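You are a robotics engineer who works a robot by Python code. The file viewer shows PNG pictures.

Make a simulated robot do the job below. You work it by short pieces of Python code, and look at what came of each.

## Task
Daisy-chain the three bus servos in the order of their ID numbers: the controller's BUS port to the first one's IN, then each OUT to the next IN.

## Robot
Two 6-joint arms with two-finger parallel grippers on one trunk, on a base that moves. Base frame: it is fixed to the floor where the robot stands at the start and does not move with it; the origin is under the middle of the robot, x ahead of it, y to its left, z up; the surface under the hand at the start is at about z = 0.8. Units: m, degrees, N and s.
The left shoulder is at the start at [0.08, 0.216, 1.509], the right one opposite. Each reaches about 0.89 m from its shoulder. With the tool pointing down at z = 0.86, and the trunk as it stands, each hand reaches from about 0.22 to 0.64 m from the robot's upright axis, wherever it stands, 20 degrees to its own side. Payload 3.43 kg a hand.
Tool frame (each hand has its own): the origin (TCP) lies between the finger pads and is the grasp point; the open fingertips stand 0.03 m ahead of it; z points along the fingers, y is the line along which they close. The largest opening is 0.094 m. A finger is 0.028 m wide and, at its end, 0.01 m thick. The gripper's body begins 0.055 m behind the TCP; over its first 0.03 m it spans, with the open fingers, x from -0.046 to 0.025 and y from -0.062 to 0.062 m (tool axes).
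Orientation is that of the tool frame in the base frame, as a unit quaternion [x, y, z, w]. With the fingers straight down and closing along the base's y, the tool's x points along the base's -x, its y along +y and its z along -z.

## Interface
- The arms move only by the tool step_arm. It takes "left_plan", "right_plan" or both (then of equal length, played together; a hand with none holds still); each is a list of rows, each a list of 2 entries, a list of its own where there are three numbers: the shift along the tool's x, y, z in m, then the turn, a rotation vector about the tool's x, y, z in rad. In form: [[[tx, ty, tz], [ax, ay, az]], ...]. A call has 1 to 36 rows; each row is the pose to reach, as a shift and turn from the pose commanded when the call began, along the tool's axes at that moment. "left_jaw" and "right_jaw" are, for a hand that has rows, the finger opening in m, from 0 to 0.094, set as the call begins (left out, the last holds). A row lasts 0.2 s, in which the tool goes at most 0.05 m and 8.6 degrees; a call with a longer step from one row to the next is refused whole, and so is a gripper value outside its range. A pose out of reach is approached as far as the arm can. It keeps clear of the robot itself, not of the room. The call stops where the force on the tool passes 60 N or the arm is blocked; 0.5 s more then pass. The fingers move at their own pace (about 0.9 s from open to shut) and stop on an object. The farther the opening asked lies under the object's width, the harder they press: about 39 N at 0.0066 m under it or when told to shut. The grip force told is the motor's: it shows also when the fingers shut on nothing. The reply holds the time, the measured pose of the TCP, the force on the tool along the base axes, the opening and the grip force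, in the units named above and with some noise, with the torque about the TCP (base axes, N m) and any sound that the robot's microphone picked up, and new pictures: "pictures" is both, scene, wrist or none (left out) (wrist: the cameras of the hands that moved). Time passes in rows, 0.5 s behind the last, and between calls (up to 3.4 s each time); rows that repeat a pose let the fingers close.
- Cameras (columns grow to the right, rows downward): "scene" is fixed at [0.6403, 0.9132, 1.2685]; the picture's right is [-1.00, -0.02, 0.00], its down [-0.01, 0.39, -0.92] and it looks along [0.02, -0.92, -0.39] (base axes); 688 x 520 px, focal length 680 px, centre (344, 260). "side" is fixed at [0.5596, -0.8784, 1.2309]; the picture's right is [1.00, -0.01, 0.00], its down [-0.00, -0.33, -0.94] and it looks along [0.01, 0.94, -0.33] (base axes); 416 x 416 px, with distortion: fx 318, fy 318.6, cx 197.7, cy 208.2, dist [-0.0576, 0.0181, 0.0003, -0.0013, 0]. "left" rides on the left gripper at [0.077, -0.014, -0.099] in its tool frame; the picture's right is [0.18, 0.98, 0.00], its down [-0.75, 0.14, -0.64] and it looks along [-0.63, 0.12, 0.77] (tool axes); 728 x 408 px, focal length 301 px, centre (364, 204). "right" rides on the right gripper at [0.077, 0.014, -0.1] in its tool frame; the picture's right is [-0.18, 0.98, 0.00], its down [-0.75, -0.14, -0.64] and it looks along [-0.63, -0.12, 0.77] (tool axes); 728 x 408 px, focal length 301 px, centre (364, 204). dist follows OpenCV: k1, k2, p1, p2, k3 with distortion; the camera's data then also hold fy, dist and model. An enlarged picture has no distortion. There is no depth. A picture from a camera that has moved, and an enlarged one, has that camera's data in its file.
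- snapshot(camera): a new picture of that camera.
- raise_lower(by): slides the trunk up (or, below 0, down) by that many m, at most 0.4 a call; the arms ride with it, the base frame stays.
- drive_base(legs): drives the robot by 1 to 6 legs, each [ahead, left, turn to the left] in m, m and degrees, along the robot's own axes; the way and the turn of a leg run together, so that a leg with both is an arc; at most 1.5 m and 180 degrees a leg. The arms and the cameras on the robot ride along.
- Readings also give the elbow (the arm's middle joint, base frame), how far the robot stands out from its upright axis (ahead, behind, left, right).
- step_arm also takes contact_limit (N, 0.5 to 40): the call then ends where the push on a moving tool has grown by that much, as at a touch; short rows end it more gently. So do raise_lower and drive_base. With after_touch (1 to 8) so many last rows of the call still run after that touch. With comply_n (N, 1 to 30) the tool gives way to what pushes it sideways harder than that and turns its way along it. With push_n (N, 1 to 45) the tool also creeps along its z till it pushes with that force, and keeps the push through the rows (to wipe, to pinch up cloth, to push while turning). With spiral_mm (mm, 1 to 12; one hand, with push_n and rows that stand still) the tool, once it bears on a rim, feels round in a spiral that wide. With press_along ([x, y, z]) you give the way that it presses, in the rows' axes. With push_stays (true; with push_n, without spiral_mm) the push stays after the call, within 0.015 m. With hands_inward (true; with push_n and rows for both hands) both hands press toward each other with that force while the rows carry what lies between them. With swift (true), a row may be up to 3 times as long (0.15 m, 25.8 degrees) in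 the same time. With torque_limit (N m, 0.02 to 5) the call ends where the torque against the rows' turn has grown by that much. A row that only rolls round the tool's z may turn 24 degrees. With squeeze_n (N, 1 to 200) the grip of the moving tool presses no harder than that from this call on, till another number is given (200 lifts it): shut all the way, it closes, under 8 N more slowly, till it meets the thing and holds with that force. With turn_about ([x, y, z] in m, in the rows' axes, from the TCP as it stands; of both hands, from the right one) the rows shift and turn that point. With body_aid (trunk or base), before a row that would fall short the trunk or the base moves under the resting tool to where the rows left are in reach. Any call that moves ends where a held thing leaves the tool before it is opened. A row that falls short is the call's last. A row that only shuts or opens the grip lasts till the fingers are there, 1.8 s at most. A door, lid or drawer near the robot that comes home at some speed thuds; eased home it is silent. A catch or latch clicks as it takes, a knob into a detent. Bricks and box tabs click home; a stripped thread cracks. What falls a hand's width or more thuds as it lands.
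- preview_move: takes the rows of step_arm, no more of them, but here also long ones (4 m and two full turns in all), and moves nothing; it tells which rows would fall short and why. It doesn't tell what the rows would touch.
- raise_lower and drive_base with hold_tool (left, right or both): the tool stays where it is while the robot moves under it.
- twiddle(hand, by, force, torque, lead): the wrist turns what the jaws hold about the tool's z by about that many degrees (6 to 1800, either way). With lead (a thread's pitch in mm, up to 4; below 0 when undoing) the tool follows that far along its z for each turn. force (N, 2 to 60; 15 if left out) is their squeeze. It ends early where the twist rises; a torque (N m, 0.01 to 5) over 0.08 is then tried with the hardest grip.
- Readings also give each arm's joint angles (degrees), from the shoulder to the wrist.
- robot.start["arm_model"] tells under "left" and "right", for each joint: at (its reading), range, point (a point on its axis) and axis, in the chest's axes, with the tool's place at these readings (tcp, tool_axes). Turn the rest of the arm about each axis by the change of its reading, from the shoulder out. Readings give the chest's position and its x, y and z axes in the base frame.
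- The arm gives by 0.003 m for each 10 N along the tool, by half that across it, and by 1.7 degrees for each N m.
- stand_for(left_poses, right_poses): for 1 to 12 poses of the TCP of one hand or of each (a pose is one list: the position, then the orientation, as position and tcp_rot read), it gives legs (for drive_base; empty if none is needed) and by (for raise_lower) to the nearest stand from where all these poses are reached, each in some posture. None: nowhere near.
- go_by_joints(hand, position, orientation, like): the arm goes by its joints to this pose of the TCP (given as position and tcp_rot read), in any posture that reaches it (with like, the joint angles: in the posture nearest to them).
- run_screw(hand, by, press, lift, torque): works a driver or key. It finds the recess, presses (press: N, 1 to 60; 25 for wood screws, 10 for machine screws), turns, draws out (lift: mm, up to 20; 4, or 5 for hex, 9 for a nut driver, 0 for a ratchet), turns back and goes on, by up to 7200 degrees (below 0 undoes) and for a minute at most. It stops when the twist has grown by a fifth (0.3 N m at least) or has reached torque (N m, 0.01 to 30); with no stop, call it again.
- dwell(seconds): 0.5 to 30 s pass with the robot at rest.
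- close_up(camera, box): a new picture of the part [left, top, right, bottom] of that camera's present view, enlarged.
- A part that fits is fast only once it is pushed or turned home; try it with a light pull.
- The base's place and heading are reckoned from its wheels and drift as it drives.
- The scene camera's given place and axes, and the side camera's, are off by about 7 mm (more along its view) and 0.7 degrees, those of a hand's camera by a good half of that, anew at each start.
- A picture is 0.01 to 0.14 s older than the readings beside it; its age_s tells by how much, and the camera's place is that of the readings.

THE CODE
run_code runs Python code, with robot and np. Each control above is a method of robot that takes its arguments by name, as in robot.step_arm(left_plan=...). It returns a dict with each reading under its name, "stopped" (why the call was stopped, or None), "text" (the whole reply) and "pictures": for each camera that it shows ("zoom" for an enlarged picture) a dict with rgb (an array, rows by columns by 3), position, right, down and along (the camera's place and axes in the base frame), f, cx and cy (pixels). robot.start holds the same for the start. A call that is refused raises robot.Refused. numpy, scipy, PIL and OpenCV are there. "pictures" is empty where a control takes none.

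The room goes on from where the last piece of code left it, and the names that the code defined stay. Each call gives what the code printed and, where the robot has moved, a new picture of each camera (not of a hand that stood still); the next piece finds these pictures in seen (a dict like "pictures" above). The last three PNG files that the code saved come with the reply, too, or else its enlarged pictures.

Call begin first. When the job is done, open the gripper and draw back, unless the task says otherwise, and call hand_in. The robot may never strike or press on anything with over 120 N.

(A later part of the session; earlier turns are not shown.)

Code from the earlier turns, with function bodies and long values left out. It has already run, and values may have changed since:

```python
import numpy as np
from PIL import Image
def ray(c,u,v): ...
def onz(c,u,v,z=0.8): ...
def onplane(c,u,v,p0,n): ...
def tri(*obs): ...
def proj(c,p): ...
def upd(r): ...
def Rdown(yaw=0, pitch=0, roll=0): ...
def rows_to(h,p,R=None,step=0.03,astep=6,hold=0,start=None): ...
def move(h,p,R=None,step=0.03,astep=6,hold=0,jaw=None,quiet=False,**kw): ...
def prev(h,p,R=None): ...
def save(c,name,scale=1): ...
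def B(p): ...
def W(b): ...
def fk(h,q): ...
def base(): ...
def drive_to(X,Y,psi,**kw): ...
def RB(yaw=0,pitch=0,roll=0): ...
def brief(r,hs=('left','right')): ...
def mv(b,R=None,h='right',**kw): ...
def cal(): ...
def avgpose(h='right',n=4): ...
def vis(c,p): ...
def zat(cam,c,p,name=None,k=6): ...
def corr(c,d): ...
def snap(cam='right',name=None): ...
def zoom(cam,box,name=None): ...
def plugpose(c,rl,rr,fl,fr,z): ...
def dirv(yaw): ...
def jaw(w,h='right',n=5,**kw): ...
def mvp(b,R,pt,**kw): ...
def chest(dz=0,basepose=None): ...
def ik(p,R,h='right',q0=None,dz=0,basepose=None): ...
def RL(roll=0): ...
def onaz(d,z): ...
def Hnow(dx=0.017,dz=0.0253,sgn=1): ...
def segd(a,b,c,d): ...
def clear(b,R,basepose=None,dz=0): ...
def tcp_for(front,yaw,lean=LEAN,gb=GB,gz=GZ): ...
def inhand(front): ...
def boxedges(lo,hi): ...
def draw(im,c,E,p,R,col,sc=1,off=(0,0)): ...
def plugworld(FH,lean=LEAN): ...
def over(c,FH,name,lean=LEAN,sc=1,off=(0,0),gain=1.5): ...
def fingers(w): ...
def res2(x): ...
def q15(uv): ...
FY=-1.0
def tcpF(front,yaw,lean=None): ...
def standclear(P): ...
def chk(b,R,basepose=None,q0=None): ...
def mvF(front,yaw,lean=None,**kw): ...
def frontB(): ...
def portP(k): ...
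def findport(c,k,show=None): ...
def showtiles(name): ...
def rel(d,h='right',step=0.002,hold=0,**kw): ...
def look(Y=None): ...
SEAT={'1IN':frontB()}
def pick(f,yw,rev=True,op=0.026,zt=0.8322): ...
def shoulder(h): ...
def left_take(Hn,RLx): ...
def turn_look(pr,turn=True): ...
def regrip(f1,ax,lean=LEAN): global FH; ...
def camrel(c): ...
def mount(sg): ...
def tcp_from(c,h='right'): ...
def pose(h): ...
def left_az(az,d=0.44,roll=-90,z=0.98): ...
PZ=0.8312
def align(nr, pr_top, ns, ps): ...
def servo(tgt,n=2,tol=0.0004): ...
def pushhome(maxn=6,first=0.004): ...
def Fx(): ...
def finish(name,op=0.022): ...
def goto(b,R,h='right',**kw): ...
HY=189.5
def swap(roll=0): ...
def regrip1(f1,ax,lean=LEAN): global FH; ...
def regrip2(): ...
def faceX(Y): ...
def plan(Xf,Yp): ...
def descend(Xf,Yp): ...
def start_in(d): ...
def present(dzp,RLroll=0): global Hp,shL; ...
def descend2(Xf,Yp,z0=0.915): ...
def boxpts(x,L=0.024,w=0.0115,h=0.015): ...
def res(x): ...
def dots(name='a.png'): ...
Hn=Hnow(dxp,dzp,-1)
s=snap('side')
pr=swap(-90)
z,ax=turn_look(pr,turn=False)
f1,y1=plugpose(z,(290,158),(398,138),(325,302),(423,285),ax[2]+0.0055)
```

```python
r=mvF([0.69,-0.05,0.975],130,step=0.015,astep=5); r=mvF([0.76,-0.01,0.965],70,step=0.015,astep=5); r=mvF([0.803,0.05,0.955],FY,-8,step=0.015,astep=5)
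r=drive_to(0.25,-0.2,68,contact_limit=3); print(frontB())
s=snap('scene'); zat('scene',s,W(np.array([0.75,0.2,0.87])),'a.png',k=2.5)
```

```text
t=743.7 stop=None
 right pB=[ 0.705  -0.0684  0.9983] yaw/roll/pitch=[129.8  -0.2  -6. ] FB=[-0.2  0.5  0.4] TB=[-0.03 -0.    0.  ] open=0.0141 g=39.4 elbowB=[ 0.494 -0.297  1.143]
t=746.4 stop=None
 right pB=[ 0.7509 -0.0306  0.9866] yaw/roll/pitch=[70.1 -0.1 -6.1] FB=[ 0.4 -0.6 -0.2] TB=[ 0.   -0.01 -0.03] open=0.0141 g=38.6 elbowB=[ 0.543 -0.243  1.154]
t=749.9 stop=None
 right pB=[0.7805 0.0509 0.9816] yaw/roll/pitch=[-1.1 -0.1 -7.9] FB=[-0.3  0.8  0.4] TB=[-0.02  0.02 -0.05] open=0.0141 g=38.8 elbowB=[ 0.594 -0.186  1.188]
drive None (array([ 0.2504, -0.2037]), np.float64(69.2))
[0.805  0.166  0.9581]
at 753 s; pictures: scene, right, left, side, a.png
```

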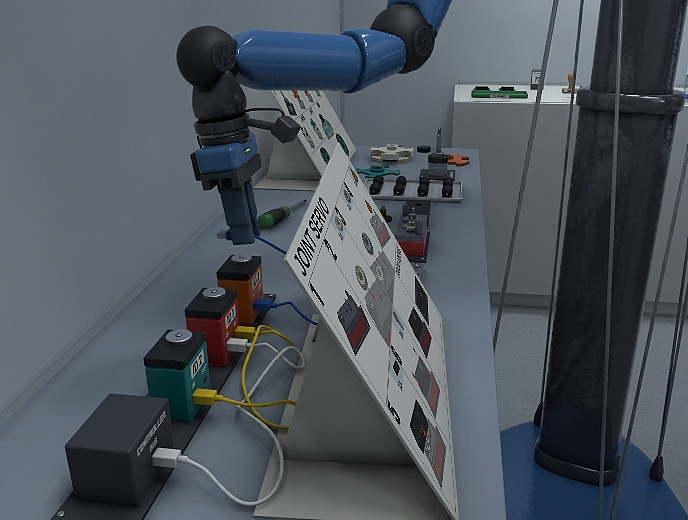

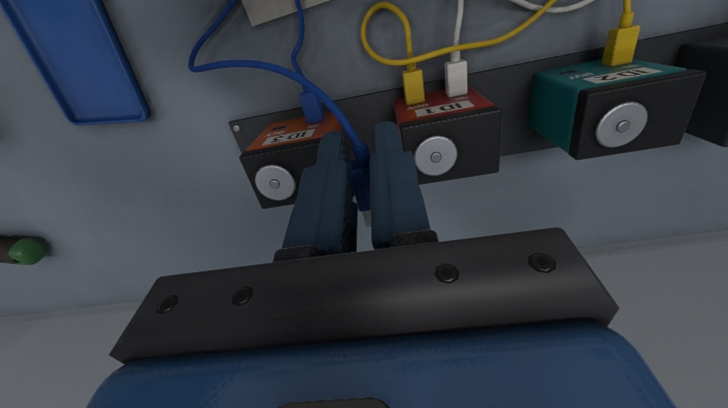

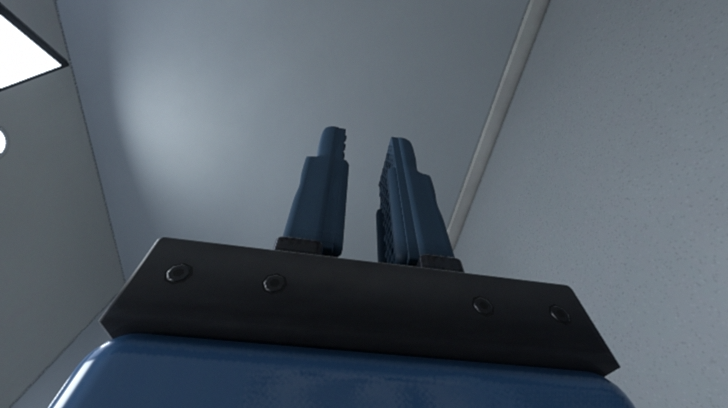

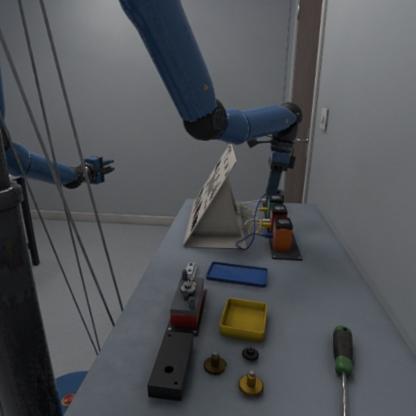

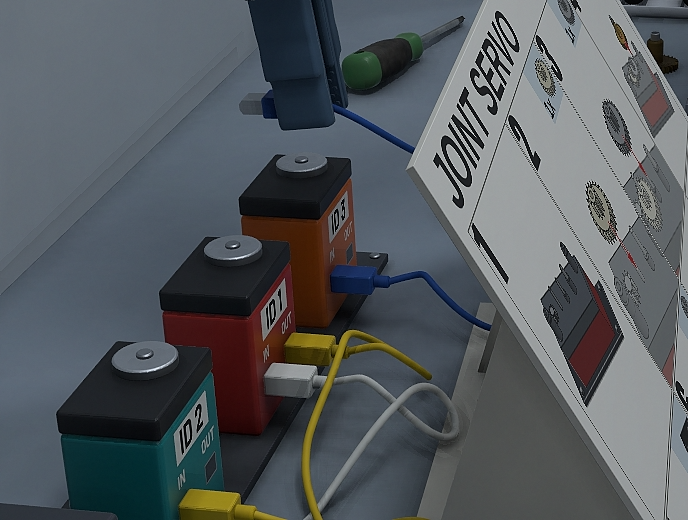

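```python
r=drive_to(0.25,-0.068,68,contact_limit=3); print(frontB())
s=snap('scene'); zat('scene',s,W(np.array([0.75,0.25,0.87])),'a.png',k=2.5)
plan(0.79,0.324)
```

```text
drive None (array([ 0.247, -0.068]), np.float64(69.2))
[0.804  0.3003 0.9562]
   [0.771 0.324 0.925] -15 q3=61 err=0.0000 fore=0.050 elbow=0.099 cam=0.026
   [0.772 0.324 0.885] -15 q3=50 err=0.0000 fore=0.042 elbow=0.103 cam=0.029
   [0.772 0.324 0.858] -15 q3=39 err=0.0000 fore=0.039 elbow=0.111 cam=0.043
   [0.772 0.324 0.843] -9 q3=41 err=0.0000 fore=0.021 elbow=0.106 cam=0.041
   [0.774 0.324 0.831] -6 q3=39 err=0.0000 fore=0.012 elbow=0.107 cam=0.044
   [0.796 0.324 0.831] -6 q3=30 err=0.0000 fore=0.033 elbow=0.118 cam=0.063
at 756 s; pictures: scene, right, left, side, a.png
```

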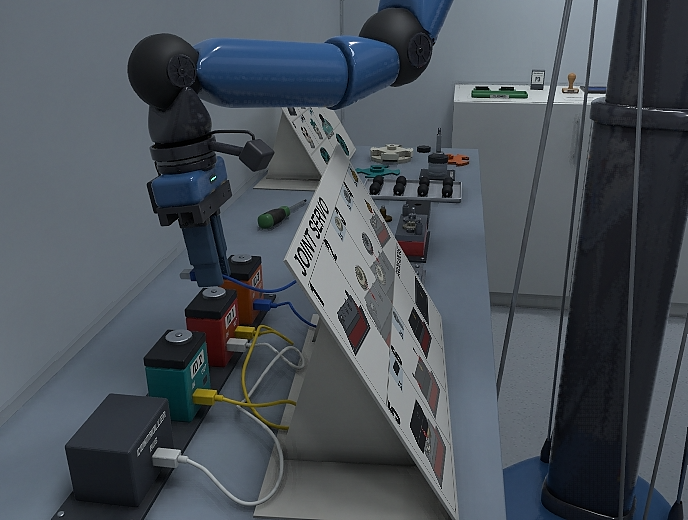

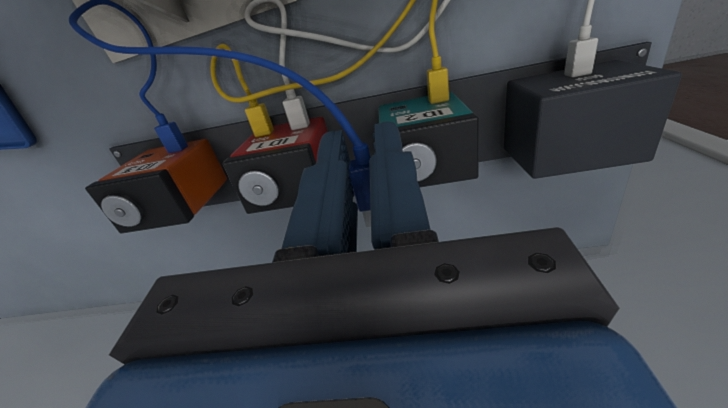

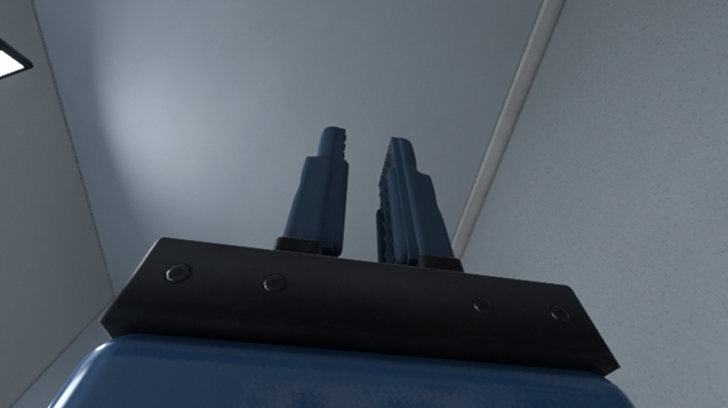

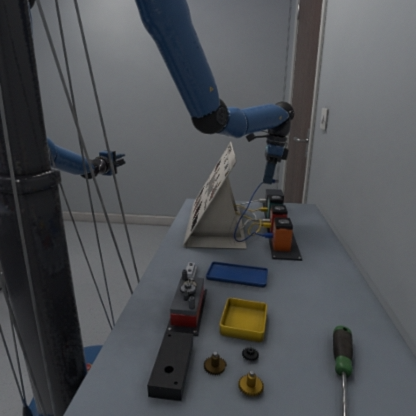

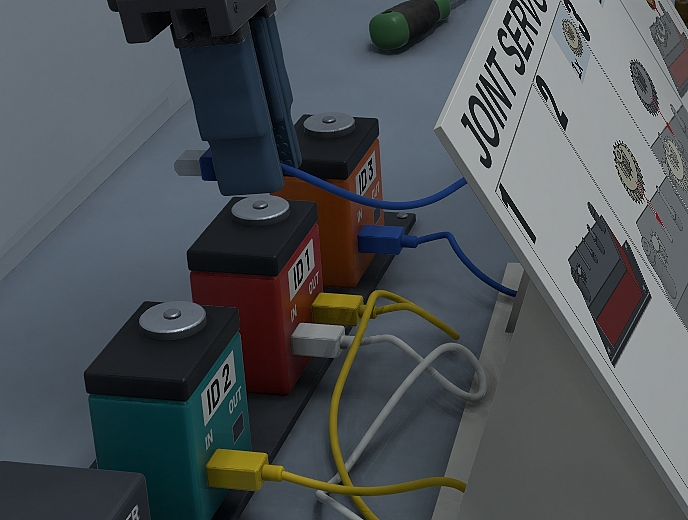

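```python
TILES=[]; c=snap()
o=findport(c,'2OUT'); 
if o: print(B(onz(*o,PZ)))
if TILES: Image.fromarray(np.hstack(TILES)).save('a.png')
zat('right',c,W(np.array([0.765,0.325,0.83])),'b.png',k=3)
for uv in [(300,85),(340,73),(375,50),(400,20)]:
    print(uv,[B(onz(c,*uv,zz)).round(3) for zz in (0.805,0.83,0.85)])
print(SEAT)
```

```text
2OUT area ratio 1.10 on plane [0.7887 0.3234 0.8445]
[0.7923 0.3238 0.8312]
(300, 85) [array([0.762, 0.242, 0.805]), array([0.758, 0.248, 0.83 ]), array([0.755, 0.253, 0.85 ])]
(340, 73) [array([0.759, 0.279, 0.805]), array([0.756, 0.283, 0.83 ]), array([0.753, 0.285, 0.85 ])]
(375, 50) [array([0.748, 0.313, 0.805]), array([0.745, 0.313, 0.83 ]), array([0.744, 0.313, 0.85 ])]
(400, 20) [array([0.731, 0.336, 0.805]), array([0.73 , 0.335, 0.83 ]), array([0.729, 0.333, 0.85 ])]
{'1IN': array([0.786 , 0.2372, 0.8315]), 'BUS': array([0.7923, 0.4631, 0.8323]), '1OUT': array([0.7872, 0.2058, 0.831 ]), '2IN': array([0.7899, 0.359 , 0.8306]), '3IN': array([0.7909, 0.1203, 0.8305])}
at 756 s; pictures: a.png, b.png
```

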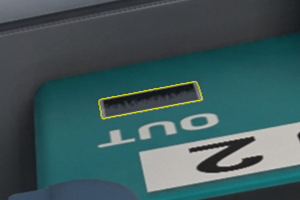

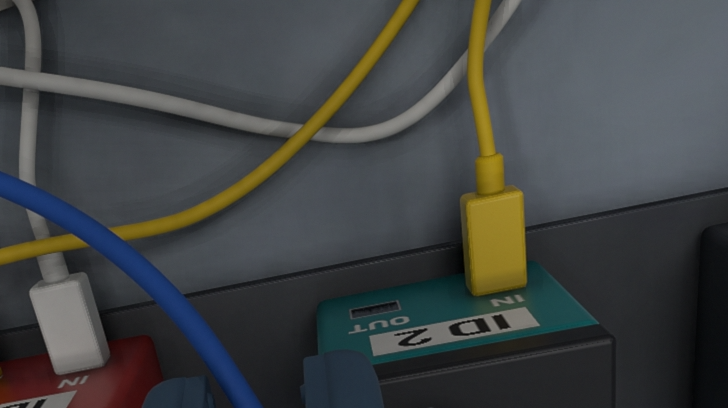

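```python
r=descend(0.7905,0.3238)
zr,zs=look()
```

```text
t=757.3 stop=None
 right pB=[0.7762 0.3242 0.9799] yaw/roll/pitch=[-1.  -0.1 -7.9] FB=[ 0.7  0.6 -0.2] TB=[-0.    0.02 -0.03] open=0.0141 g=39.4 elbowB=[0.598 0.078 1.199]
t=759.1 stop=None
 right pB=[0.7535 0.3223 0.9523] yaw/roll/pitch=[ -1.1   0.  -15.2] FB=[-0.2  0.2  0.3] TB=[-0.    0.03  0.02] open=0.0141 g=38.9 elbowB=[0.603 0.079 1.198]
t=761.2 stop=None
 right pB=[0.7522 0.3251 0.9118] yaw/roll/pitch=[ -1.1   0.1 -15.1] FB=[ 0.7  0.9 -0.2] TB=[ 0.02  0.01 -0.02] open=0.0141 g=39.1 elbowB=[0.609 0.09  1.205]
t=763.1 stop=None
 right pB=[0.752  0.3239 0.8819] yaw/roll/pitch=[ -1.1   0.1 -13.7] FB=[-0.4  0.2 -1.1] TB=[ 0.   -0.03  0.02] open=0.0141 g=39.1 elbowB=[0.614 0.1   1.212]
t=764.3 stop=None
 right pB=[0.7505 0.3235 0.8661] yaw/roll/pitch=[-0.8 -0.1 -9.1] FB=[ 0.5 -0.2  0.4] TB=[-0.01 -0.01  0.01] open=0.0141 g=38.5 elbowB=[0.605 0.097 1.208]
t=765.5 stop=None
 right pB=[0.7509 0.3232 0.853 ] yaw/roll/pitch=[-0.9  0.3 -6. ] FB=[-0.2  0.9 -0.2] TB=[-0.01 -0.   -0.02] open=0.0141 g=38.9 elbowB=[0.602 0.095 1.205]
[0.7733 0.325  0.8302]
at 765 s; pictures: scene, right, side, a.png, b.png
```

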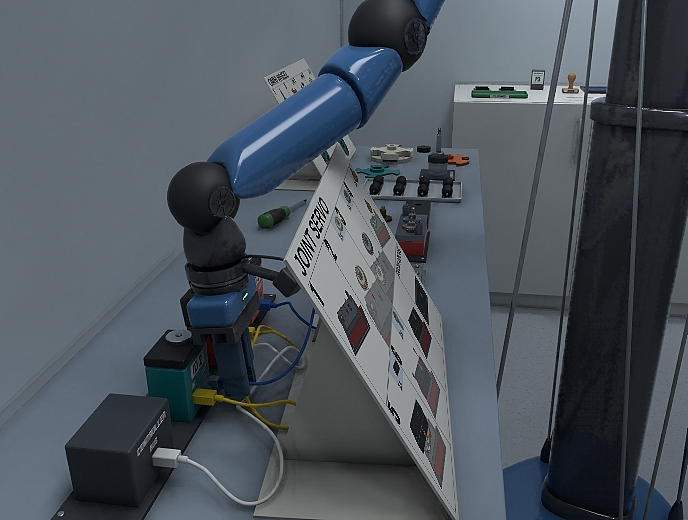

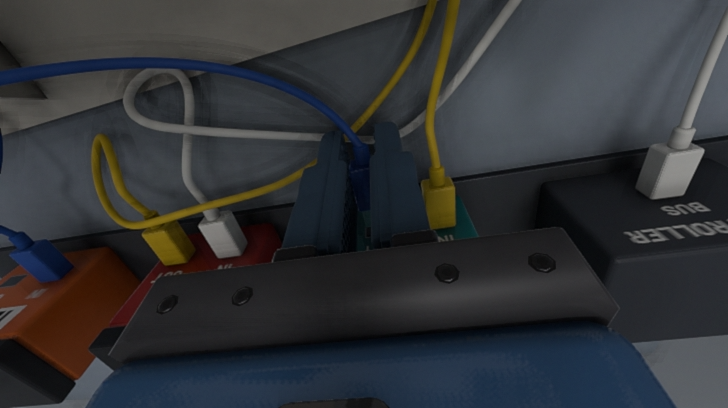

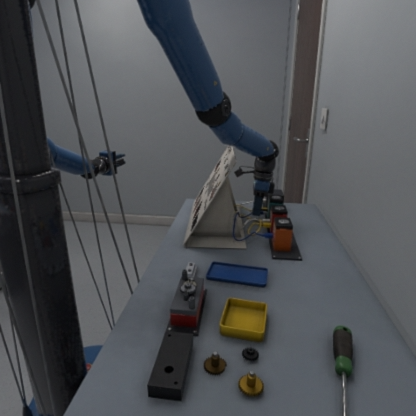

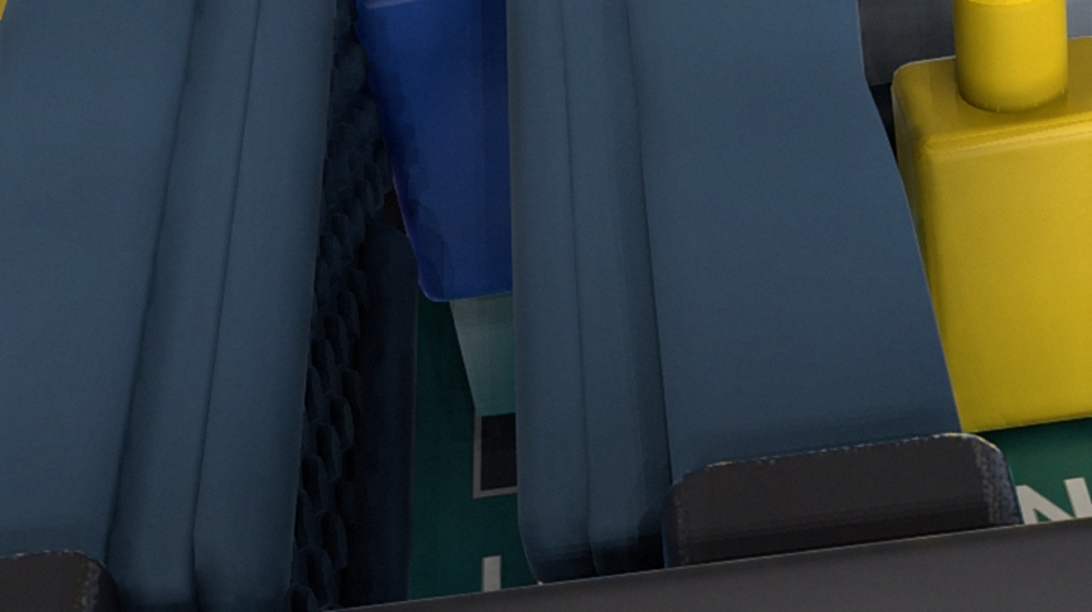

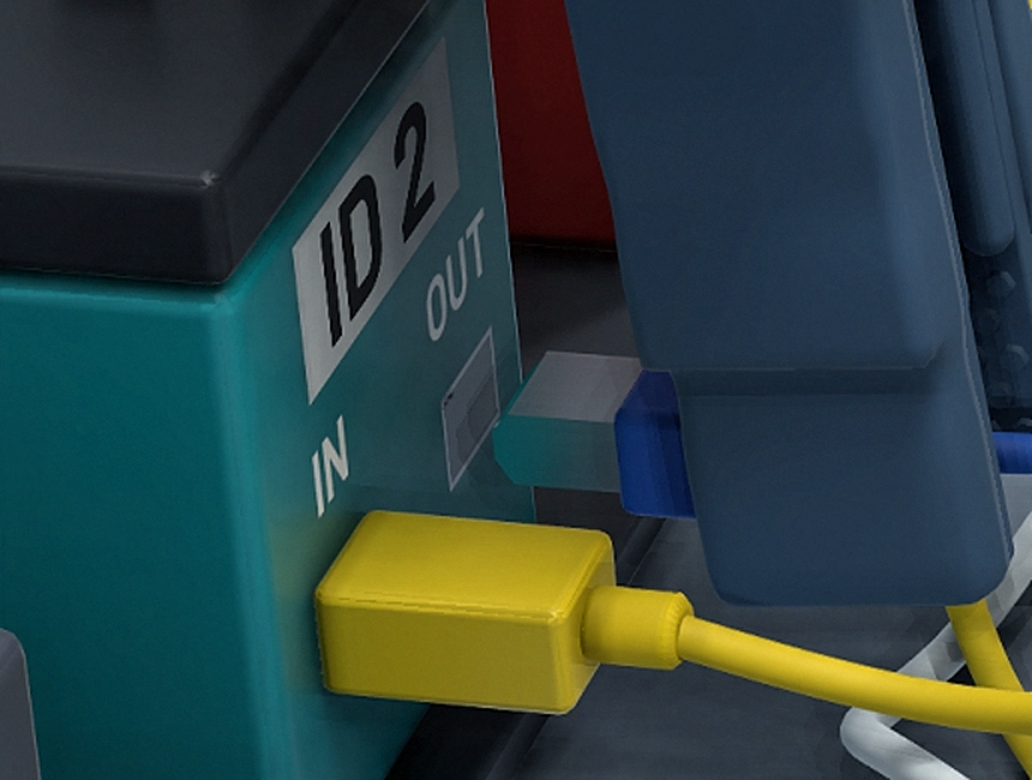

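```python
d=align(np.array([476,410]),(472,499),[(509,414),(547,351)],[(440,399),(491,329),(500,418),(450,491)])
start_in(d)
zr,zs=look()
```

```text
offset mm (along,left,up) [ 6.57 -0.11 -0.13] resid px [-0.2 -2.6 -2.7 -2.3]
t=767.1 stop=None
 right pB=[0.7538 0.3233 0.8536] yaw/roll/pitch=[-0.8  0.3 -6.2] FB=[-0.3  0.4  0.9] TB=[ 0.05  0.01 -0.01] open=0.0141 g=39.2 elbowB=[0.603 0.094 1.208]
   front [0.7774 0.3224 0.8303]
t=769.3 stop=None
 right pB=[0.759  0.3234 0.8536] yaw/roll/pitch=[-0.7  0.3 -6.4] FB=[-5.2  1.7  0.2] TB=[-0.    0.09  0.  ] open=0.0141 g=38.9 elbowB=[0.609 0.1   1.211]
   front [0.7832 0.3235 0.8305]
at 769 s; pictures: scene, right, side, a.png, b.png
```

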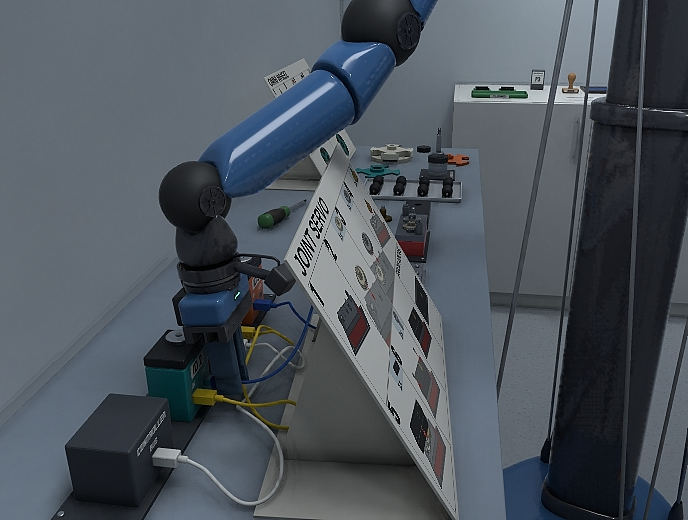

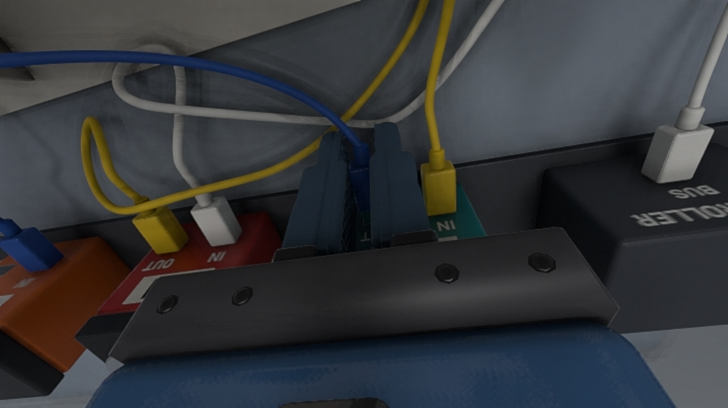

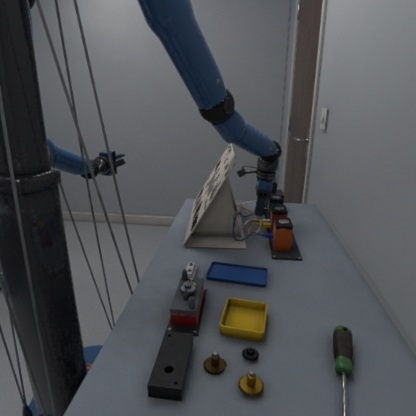

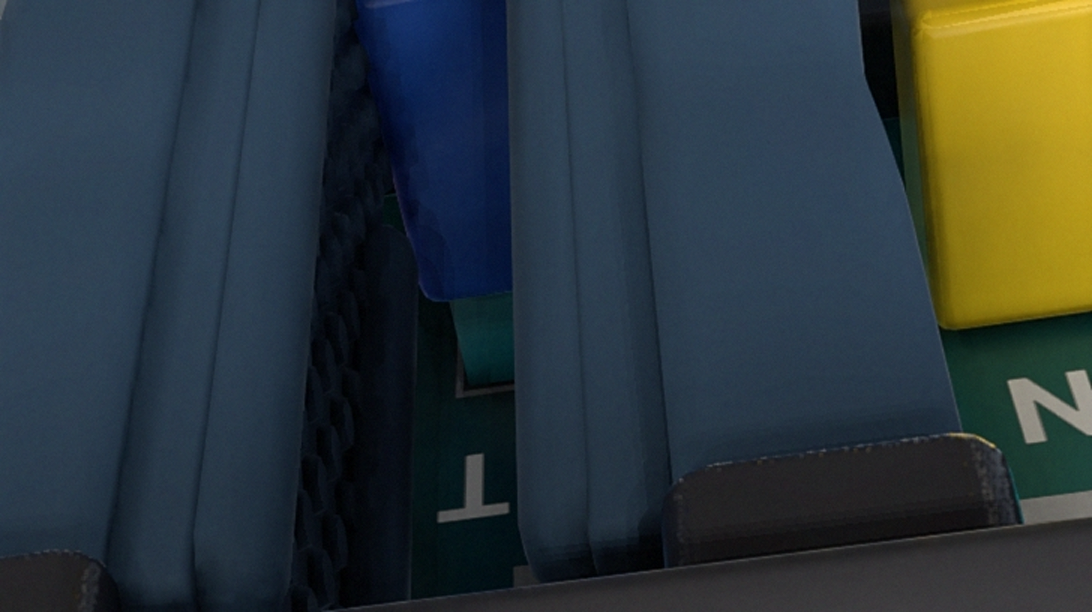

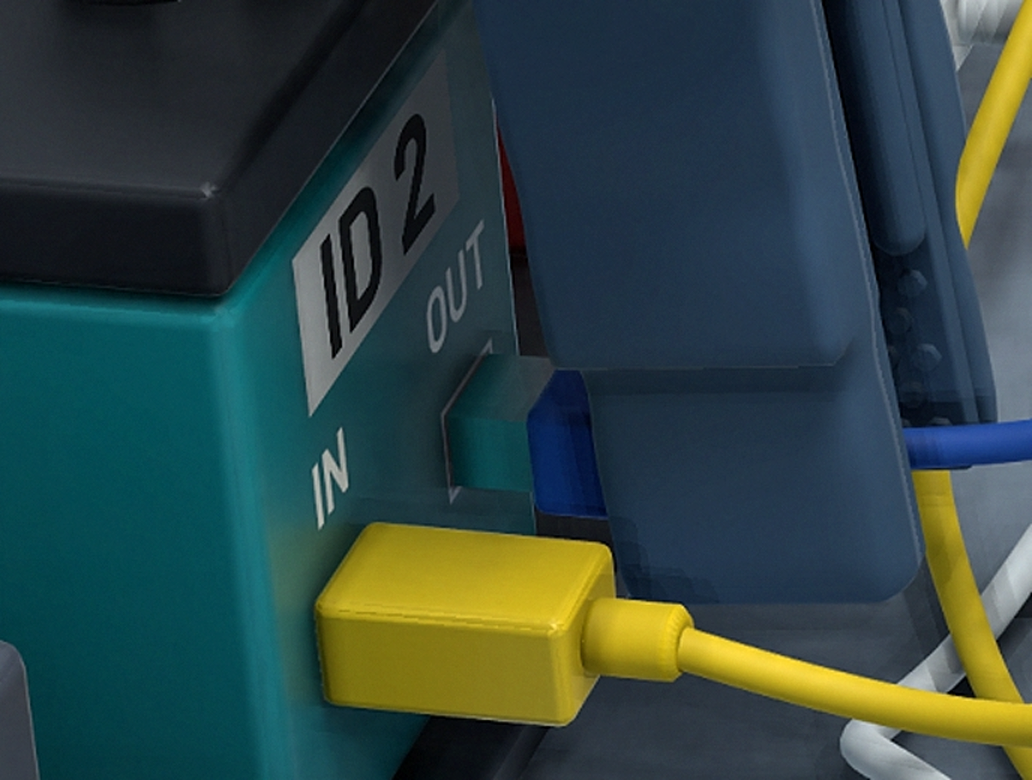

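```python
r=pushhome(); print('heard' in r['text'])
zr,zs=look()
```

```text
t=770.9 stop=None
 right pB=[0.7606 0.3233 0.8537] yaw/roll/pitch=[-0.7  0.4 -6.4] FB=[-5.1  2.   0.8] TB=[0.03 0.07 0.02] open=0.0141 g=39.4 elbowB=[0.614 0.103 1.216]
   front [0.7848 0.3242 0.8313]
t=772.1 stop=None
 right pB=[0.7634 0.3226 0.8532] yaw/roll/pitch=[-0.6  0.3 -6.5] FB=[-9.6  0.8  3.4] TB=[0.04 0.08 0.06] open=0.0141 g=39.4 elbowB=[0.616 0.104 1.219]
   front [0.7876 0.3236 0.8319]
t=773.4 stop=None
 right pB=[0.7664 0.3223 0.8542] yaw/roll/pitch=[-0.7  0.3 -6.5] FB=[-7.2  0.7  0.6] TB=[-0.02  0.1   0.03] open=0.0141 g=38.8 elbowB=[0.62  0.109 1.221]
 ! heard: snap
   front [0.7898 0.3234 0.8311]
True
at 773 s; pictures: scene, right, side, a.png, b.png
```

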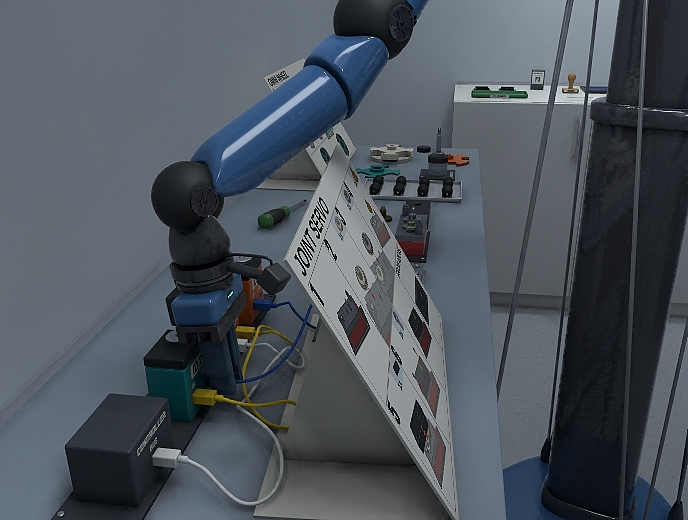

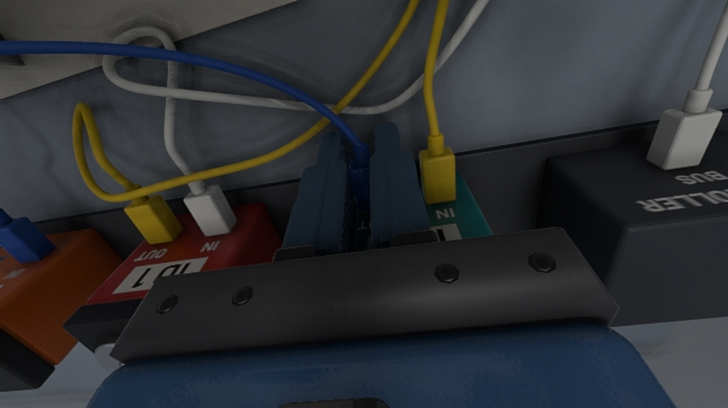

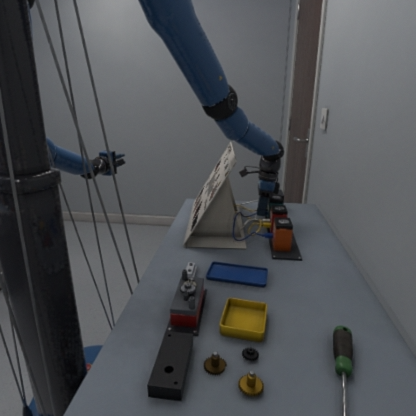

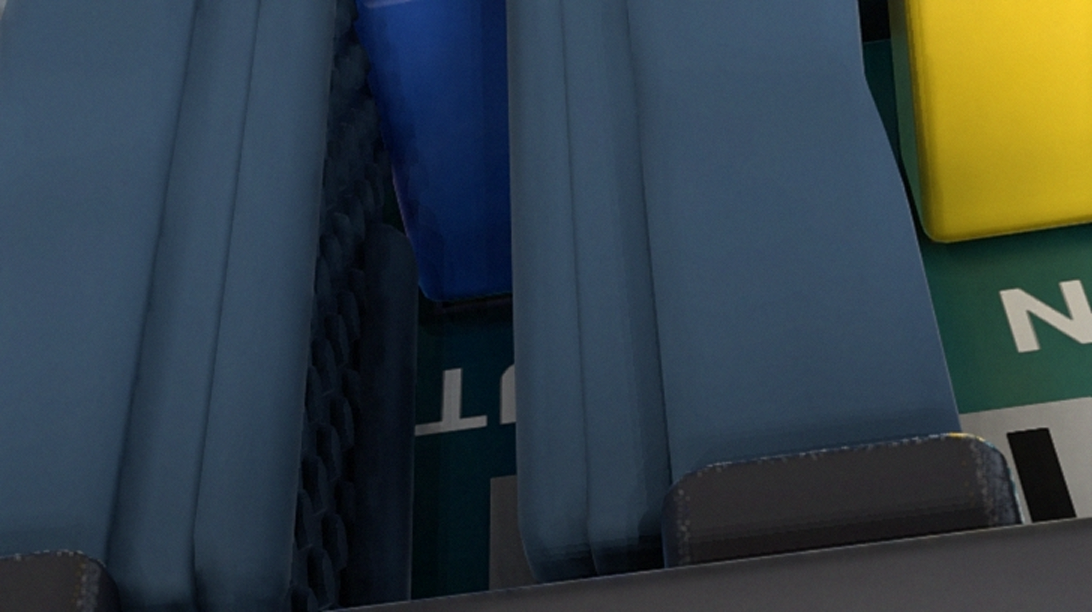

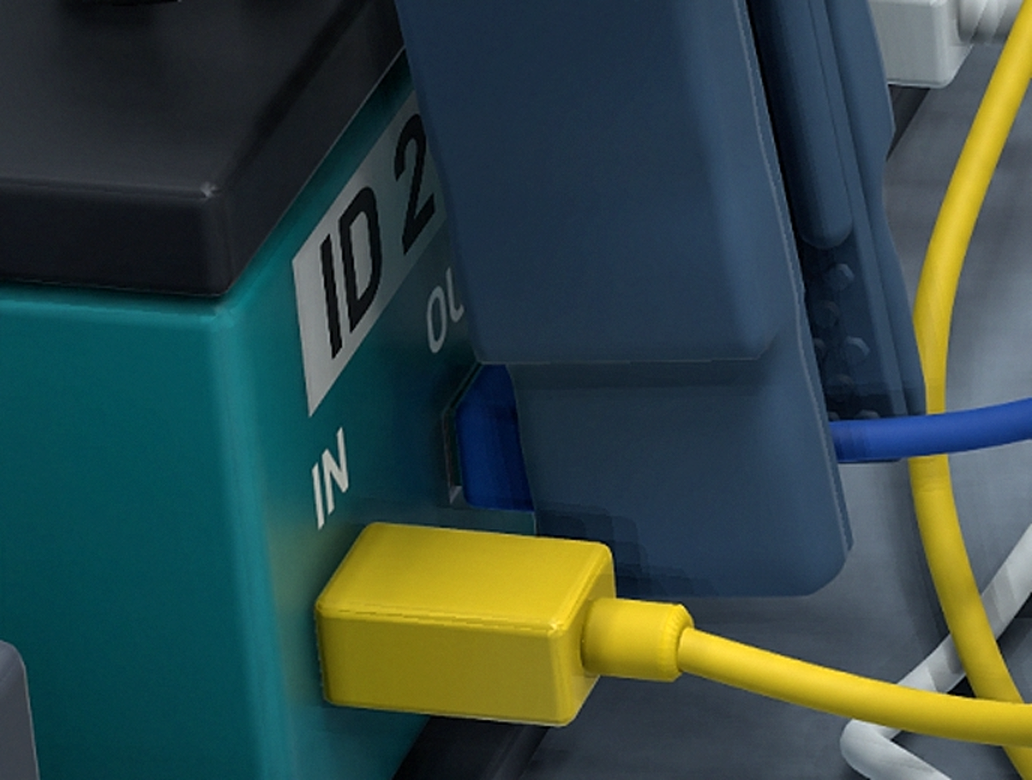

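```python
r=rel(dirv(FY)*0.0028,step=0.001,contact_limit=9,hold=3)
zr,zs=look()
```

```text
t=774.7 stop=None
 right pB=[0.7685 0.3231 0.8542] yaw/roll/pitch=[-0.6  0.3 -6.6] FB=[-10.6   2.3   1. ] TB=[0.03 0.18 0.05] open=0.0141 g=38.5 elbowB=[0.621 0.11  1.224]
   front [0.7912 0.3238 0.8321]
at 775 s; pictures: scene, side, a.png, b.png
```

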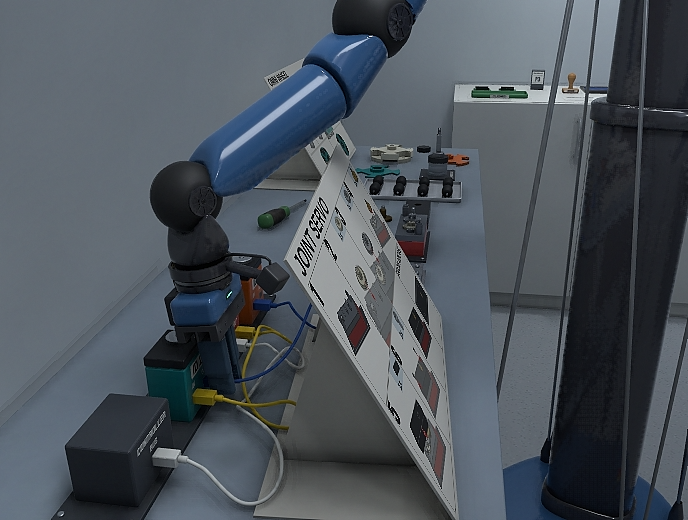

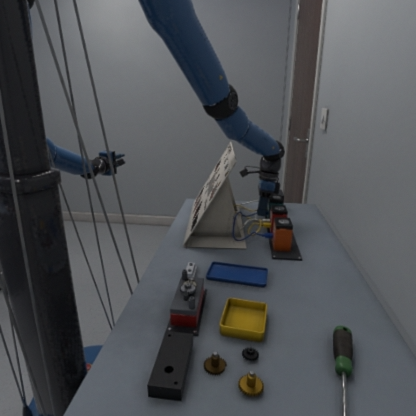

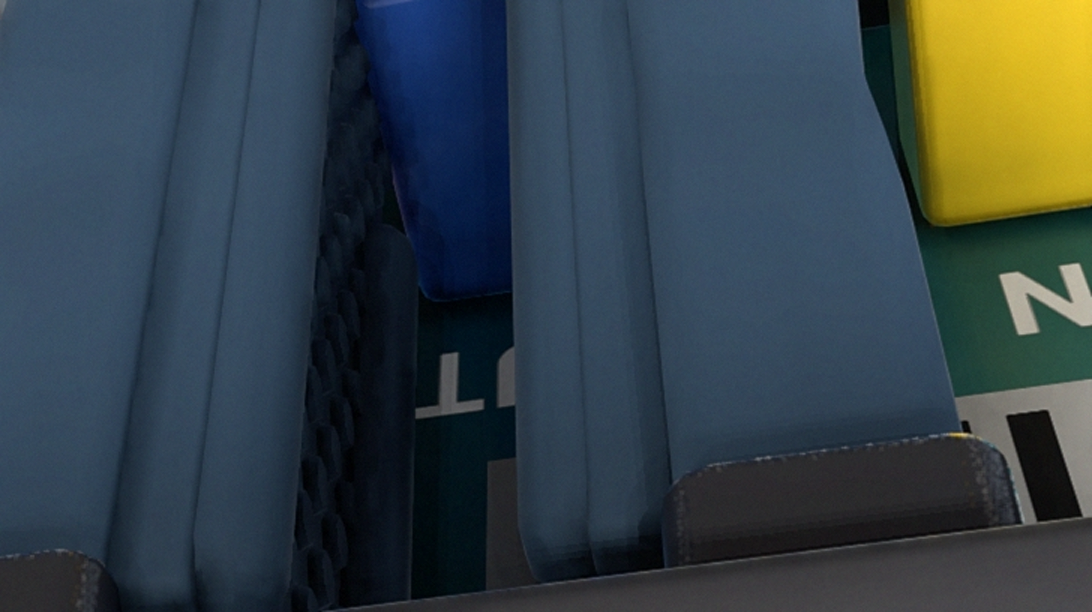

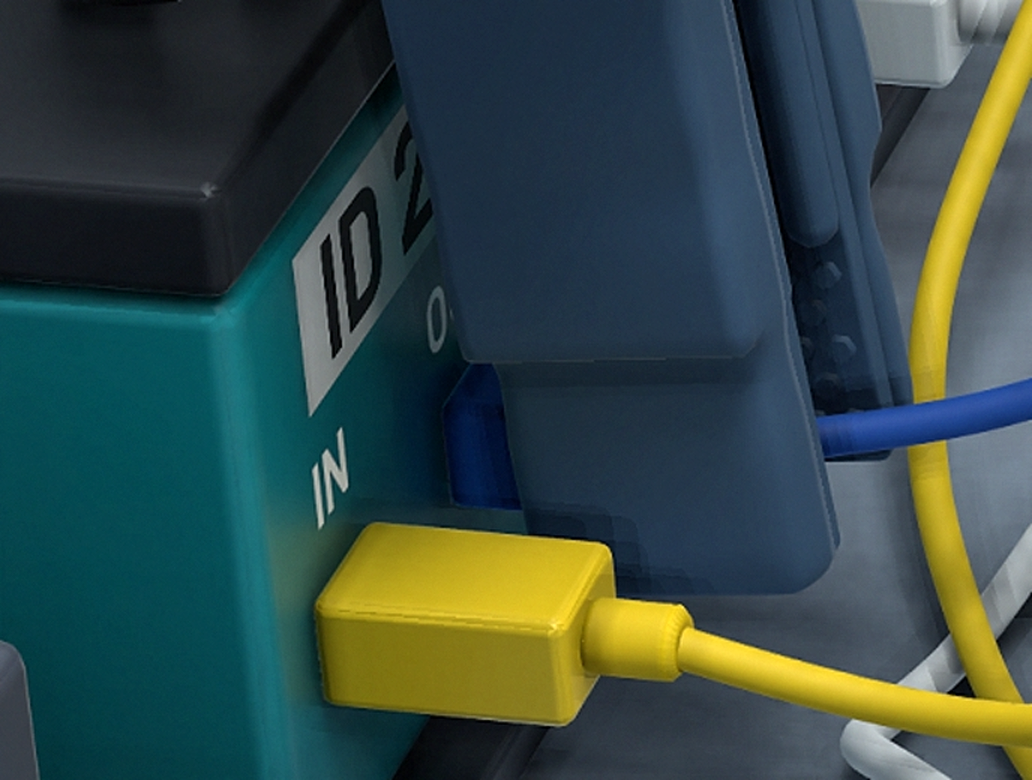

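```python
finish('2OUT',op=0.02)
s=snap('scene'); zat('scene',s,W(np.array([0.77,0.34,0.835])),'a.png',k=6)
zat('scene',s,W(np.array([0.77,0.19,0.835])),'b.png',k=5)
zat('scene',s,W(np.array([0.77,0.463,0.835])),'c.png',k=6)
```

```text
t=776.1 stop=None
 right pB=[0.7686 0.3231 0.8543] yaw/roll/pitch=[-0.7  0.3 -6.7] FB=[-16.2   1.6   2.3] TB=[0.02 0.17 0.04] open=0.0141 g=38.6 elbowB=[0.624 0.111 1.227]
   front [0.7913 0.3221 0.831 ]
t=777.6 stop=None
 right pB=[0.7685 0.3231 0.8542] yaw/roll/pitch=[-0.6  0.4 -6.7] FB=[-9.5  1.8  1.7] TB=[0.04 0.16 0.04] open=0.0141 g=38.8 elbowB=[0.622 0.109 1.22 ]
   front [0.7915 0.3218 0.8311]
t=779.1 stop=None
 right pB=[0.7684 0.3232 0.854 ] yaw/roll/pitch=[-0.8  0.3 -6.2] FB=[-2.6 -0.3  0.9] TB=[-0.03  0.07  0.  ] open=0.0141 g=39.2 elbowB=[0.617 0.106 1.218]
   front [0.7911 0.3238 0.8312]
t=780.2 stop=None
 right pB=[0.7683 0.3232 0.854 ] yaw/roll/pitch=[-0.7  0.2 -6.1] FB=[-0.9 -0.5  0.5] TB=[-0.03  0.03  0.  ] open=0.0141 g=38.7 elbowB=[0.618 0.107 1.217]
   front [0.7906 0.323  0.8316]
t=781.3 stop=None
 right pB=[0.7682 0.3232 0.8538] yaw/roll/pitch=[-0.7  0.5 -5.9] FB=[ 5.4 -0.6  0.4] TB=[-0.02 -0.09 -0.03] open=0.0141 g=38.9 elbowB=[0.616 0.104 1.217]
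   front [0.7922 0.3227 0.8321]
pull 5.4 N, moved 0.0009
t=782.4 stop=None
 right pB=[0.7683 0.3233 0.8539] yaw/roll/pitch=[-0.6  0.3 -6.1] FB=[-0.7 -0.2  0.7] TB=[ 0.02 -0.04 -0.03] open=0.0141 g=39.2 elbowB=[0.618 0.104 1.218]
   front [0.7917 0.3233 0.8308]
t=783.6 stop=None
 right pB=[0.7684 0.3228 0.8542] yaw/roll/pitch=[-0.6  0.3 -6.1] FB=[-0.1 -0.5  0.4] TB=[-0.01 -0.01  0.01] open=0.0198 g=0.0 elbowB=[0.618 0.104 1.218]
t=785.1 stop=None
 right pB=[0.7643 0.3233 0.8764] yaw/roll/pitch=[-0.8  0.1 -7.6] FB=[ 0.1 -0.7  0.8] TB=[0.01 0.01 0.02] open=0.0198 g=0.1 elbowB=[0.61  0.096 1.207]
t=786.6 stop=None
 right pB=[0.7649 0.3245 0.9143] yaw/roll/pitch=[ -1.2  -0.3 -12.2] FB=[ 0.5  0.5 -0.9] TB=[ 0.01  0.03 -0.02] open=0.0198 g=0.0 elbowB=[0.613 0.091 1.209]
t=788.2 stop=None
 right pB=[0.7737 0.3229 0.977 ] yaw/roll/pitch=[-1.3  0.1 -8.1] FB=[-0.6  0.2 -0.5] TB=[ 0.01 -0.02  0.02] open=0.0198 g=0.1 elbowB=[0.6   0.077 1.192]
at 788 s; pictures: scene, right, side, a.png, b.png, c.png
```

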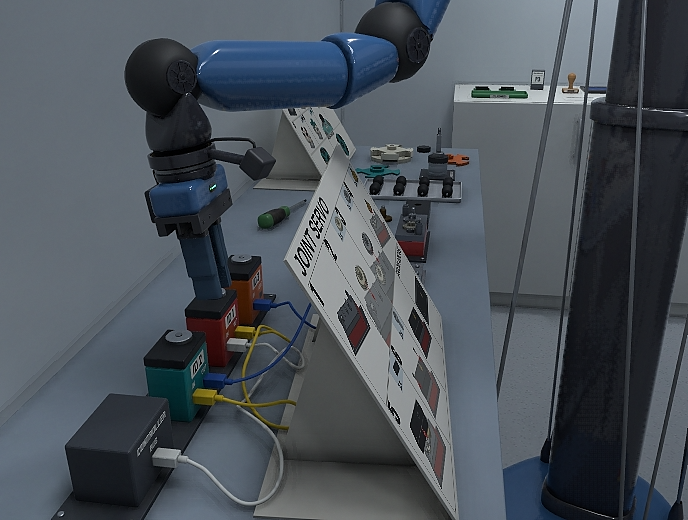

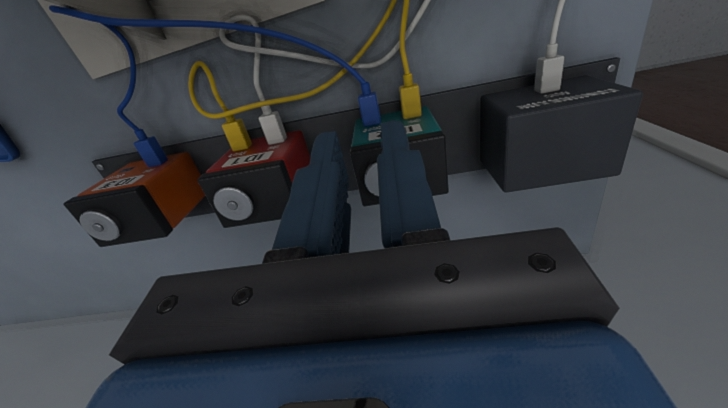

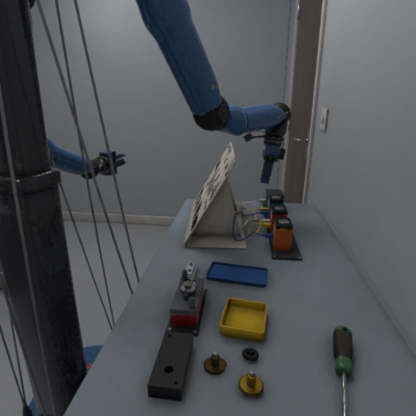

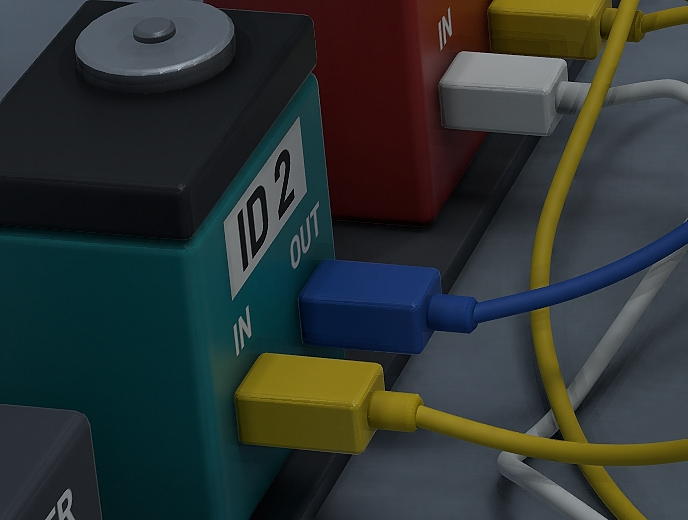

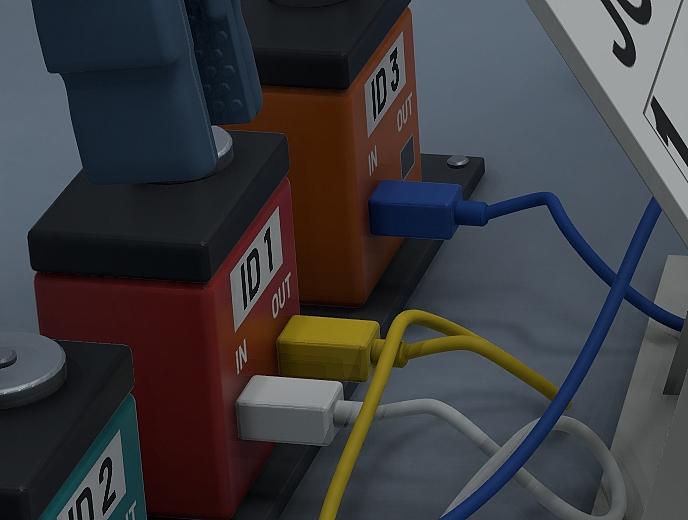

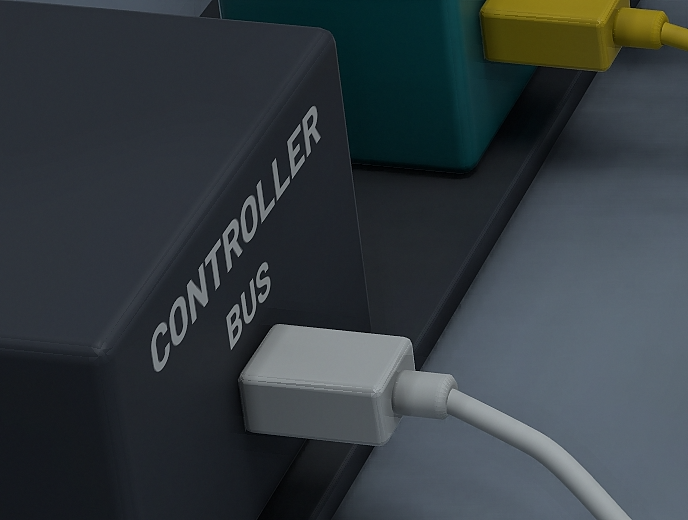

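```python
r=mvF([0.815,0.32,1.0],FY,-6,step=0.012,astep=3)
r=drive_to(0.245,-0.32,68,contact_limit=3)
r=mvF([0.77,-0.02,1.02],70,step=0.015,astep=5)
r=mv([0.58,-0.13,1.08],RB(90),step=0.02,astep=5,jaw=0.08,hold=2)
r=jaw(0.08,'left',n=4)
r=robot.dwell(seconds=3); print(r['stopped'], 'heard' in r['text'])
for cam,nm in (('scene','a.png'),('side','b.png')):
    s=snap(cam); a=robot.start['pictures'][cam]['rgb']; b=s['rgb']
    df=np.clip(np.abs(a.astype(int)-b.astype(int))*3,0,255).astype(np.uint8)
    Image.fromarray(np.hstack([a,b,df])).save(nm)
s=snap('scene'); zat('scene',s,W(np.array([0.76,0.32,0.835])),'c.png',k=2.2)
```

```text
t=789.5 stop=None
 right pB=[0.7921 0.3211 1.0237] yaw/roll/pitch=[-0.9  0.2 -5.9] FB=[-0.8  0.1 -0.2] TB=[-0.01  0.01  0.01] open=0.0198 g=0.0 elbowB=[0.606 0.079 1.2  ]
drive None (array([ 0.2424, -0.3142]), np.float64(69.2))
t=797.7 stop=None
 right pB=[ 0.7692 -0.0117  1.0355] yaw/roll/pitch=[50.8  0.3 -5.5] FB=[-0.1  0.9  1.1] TB=[-0.02 -0.01  0.01] open=0.0198 g=0.0 elbowB=[ 0.564 -0.221  1.167]
 ! right hand out of reach, approached as far as the arm can: row 12 (row 12: joint 5 at its end (1 is at the shoulder); short by 0.009 m and 5.0 degrees)
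t=798.7 stop=None
 right pB=[ 0.7655 -0.0129  1.0346] yaw/roll/pitch=[52.1 -0.1 -5.2] FB=[ 0.4 -0.2  0.4] TB=[ 0.01  0.   -0.03] open=0.0803 g=0.0 elbowB=[ 0.564 -0.225  1.165]
 ! right hand out of reach, approached as far as the arm can: row 1 (row 1: joint 5 at its end (1 is at the shoulder); short by 0.015 m and 2.0 degrees)
t=800.3 stop=None
 left pB=[0.159  0.265  0.9786] yaw/roll/pitch=[ -47.   -89.9 -145.3] FB=[ 0.3  0.5 -0.9] TB=[0.02 0.   0.  ] open=0.0799 g=0.0 elbowB=[ 0.06  -0.206  1.142]
None False
at 803 s; pictures: scene, right, left, side, b.png, c.png
```

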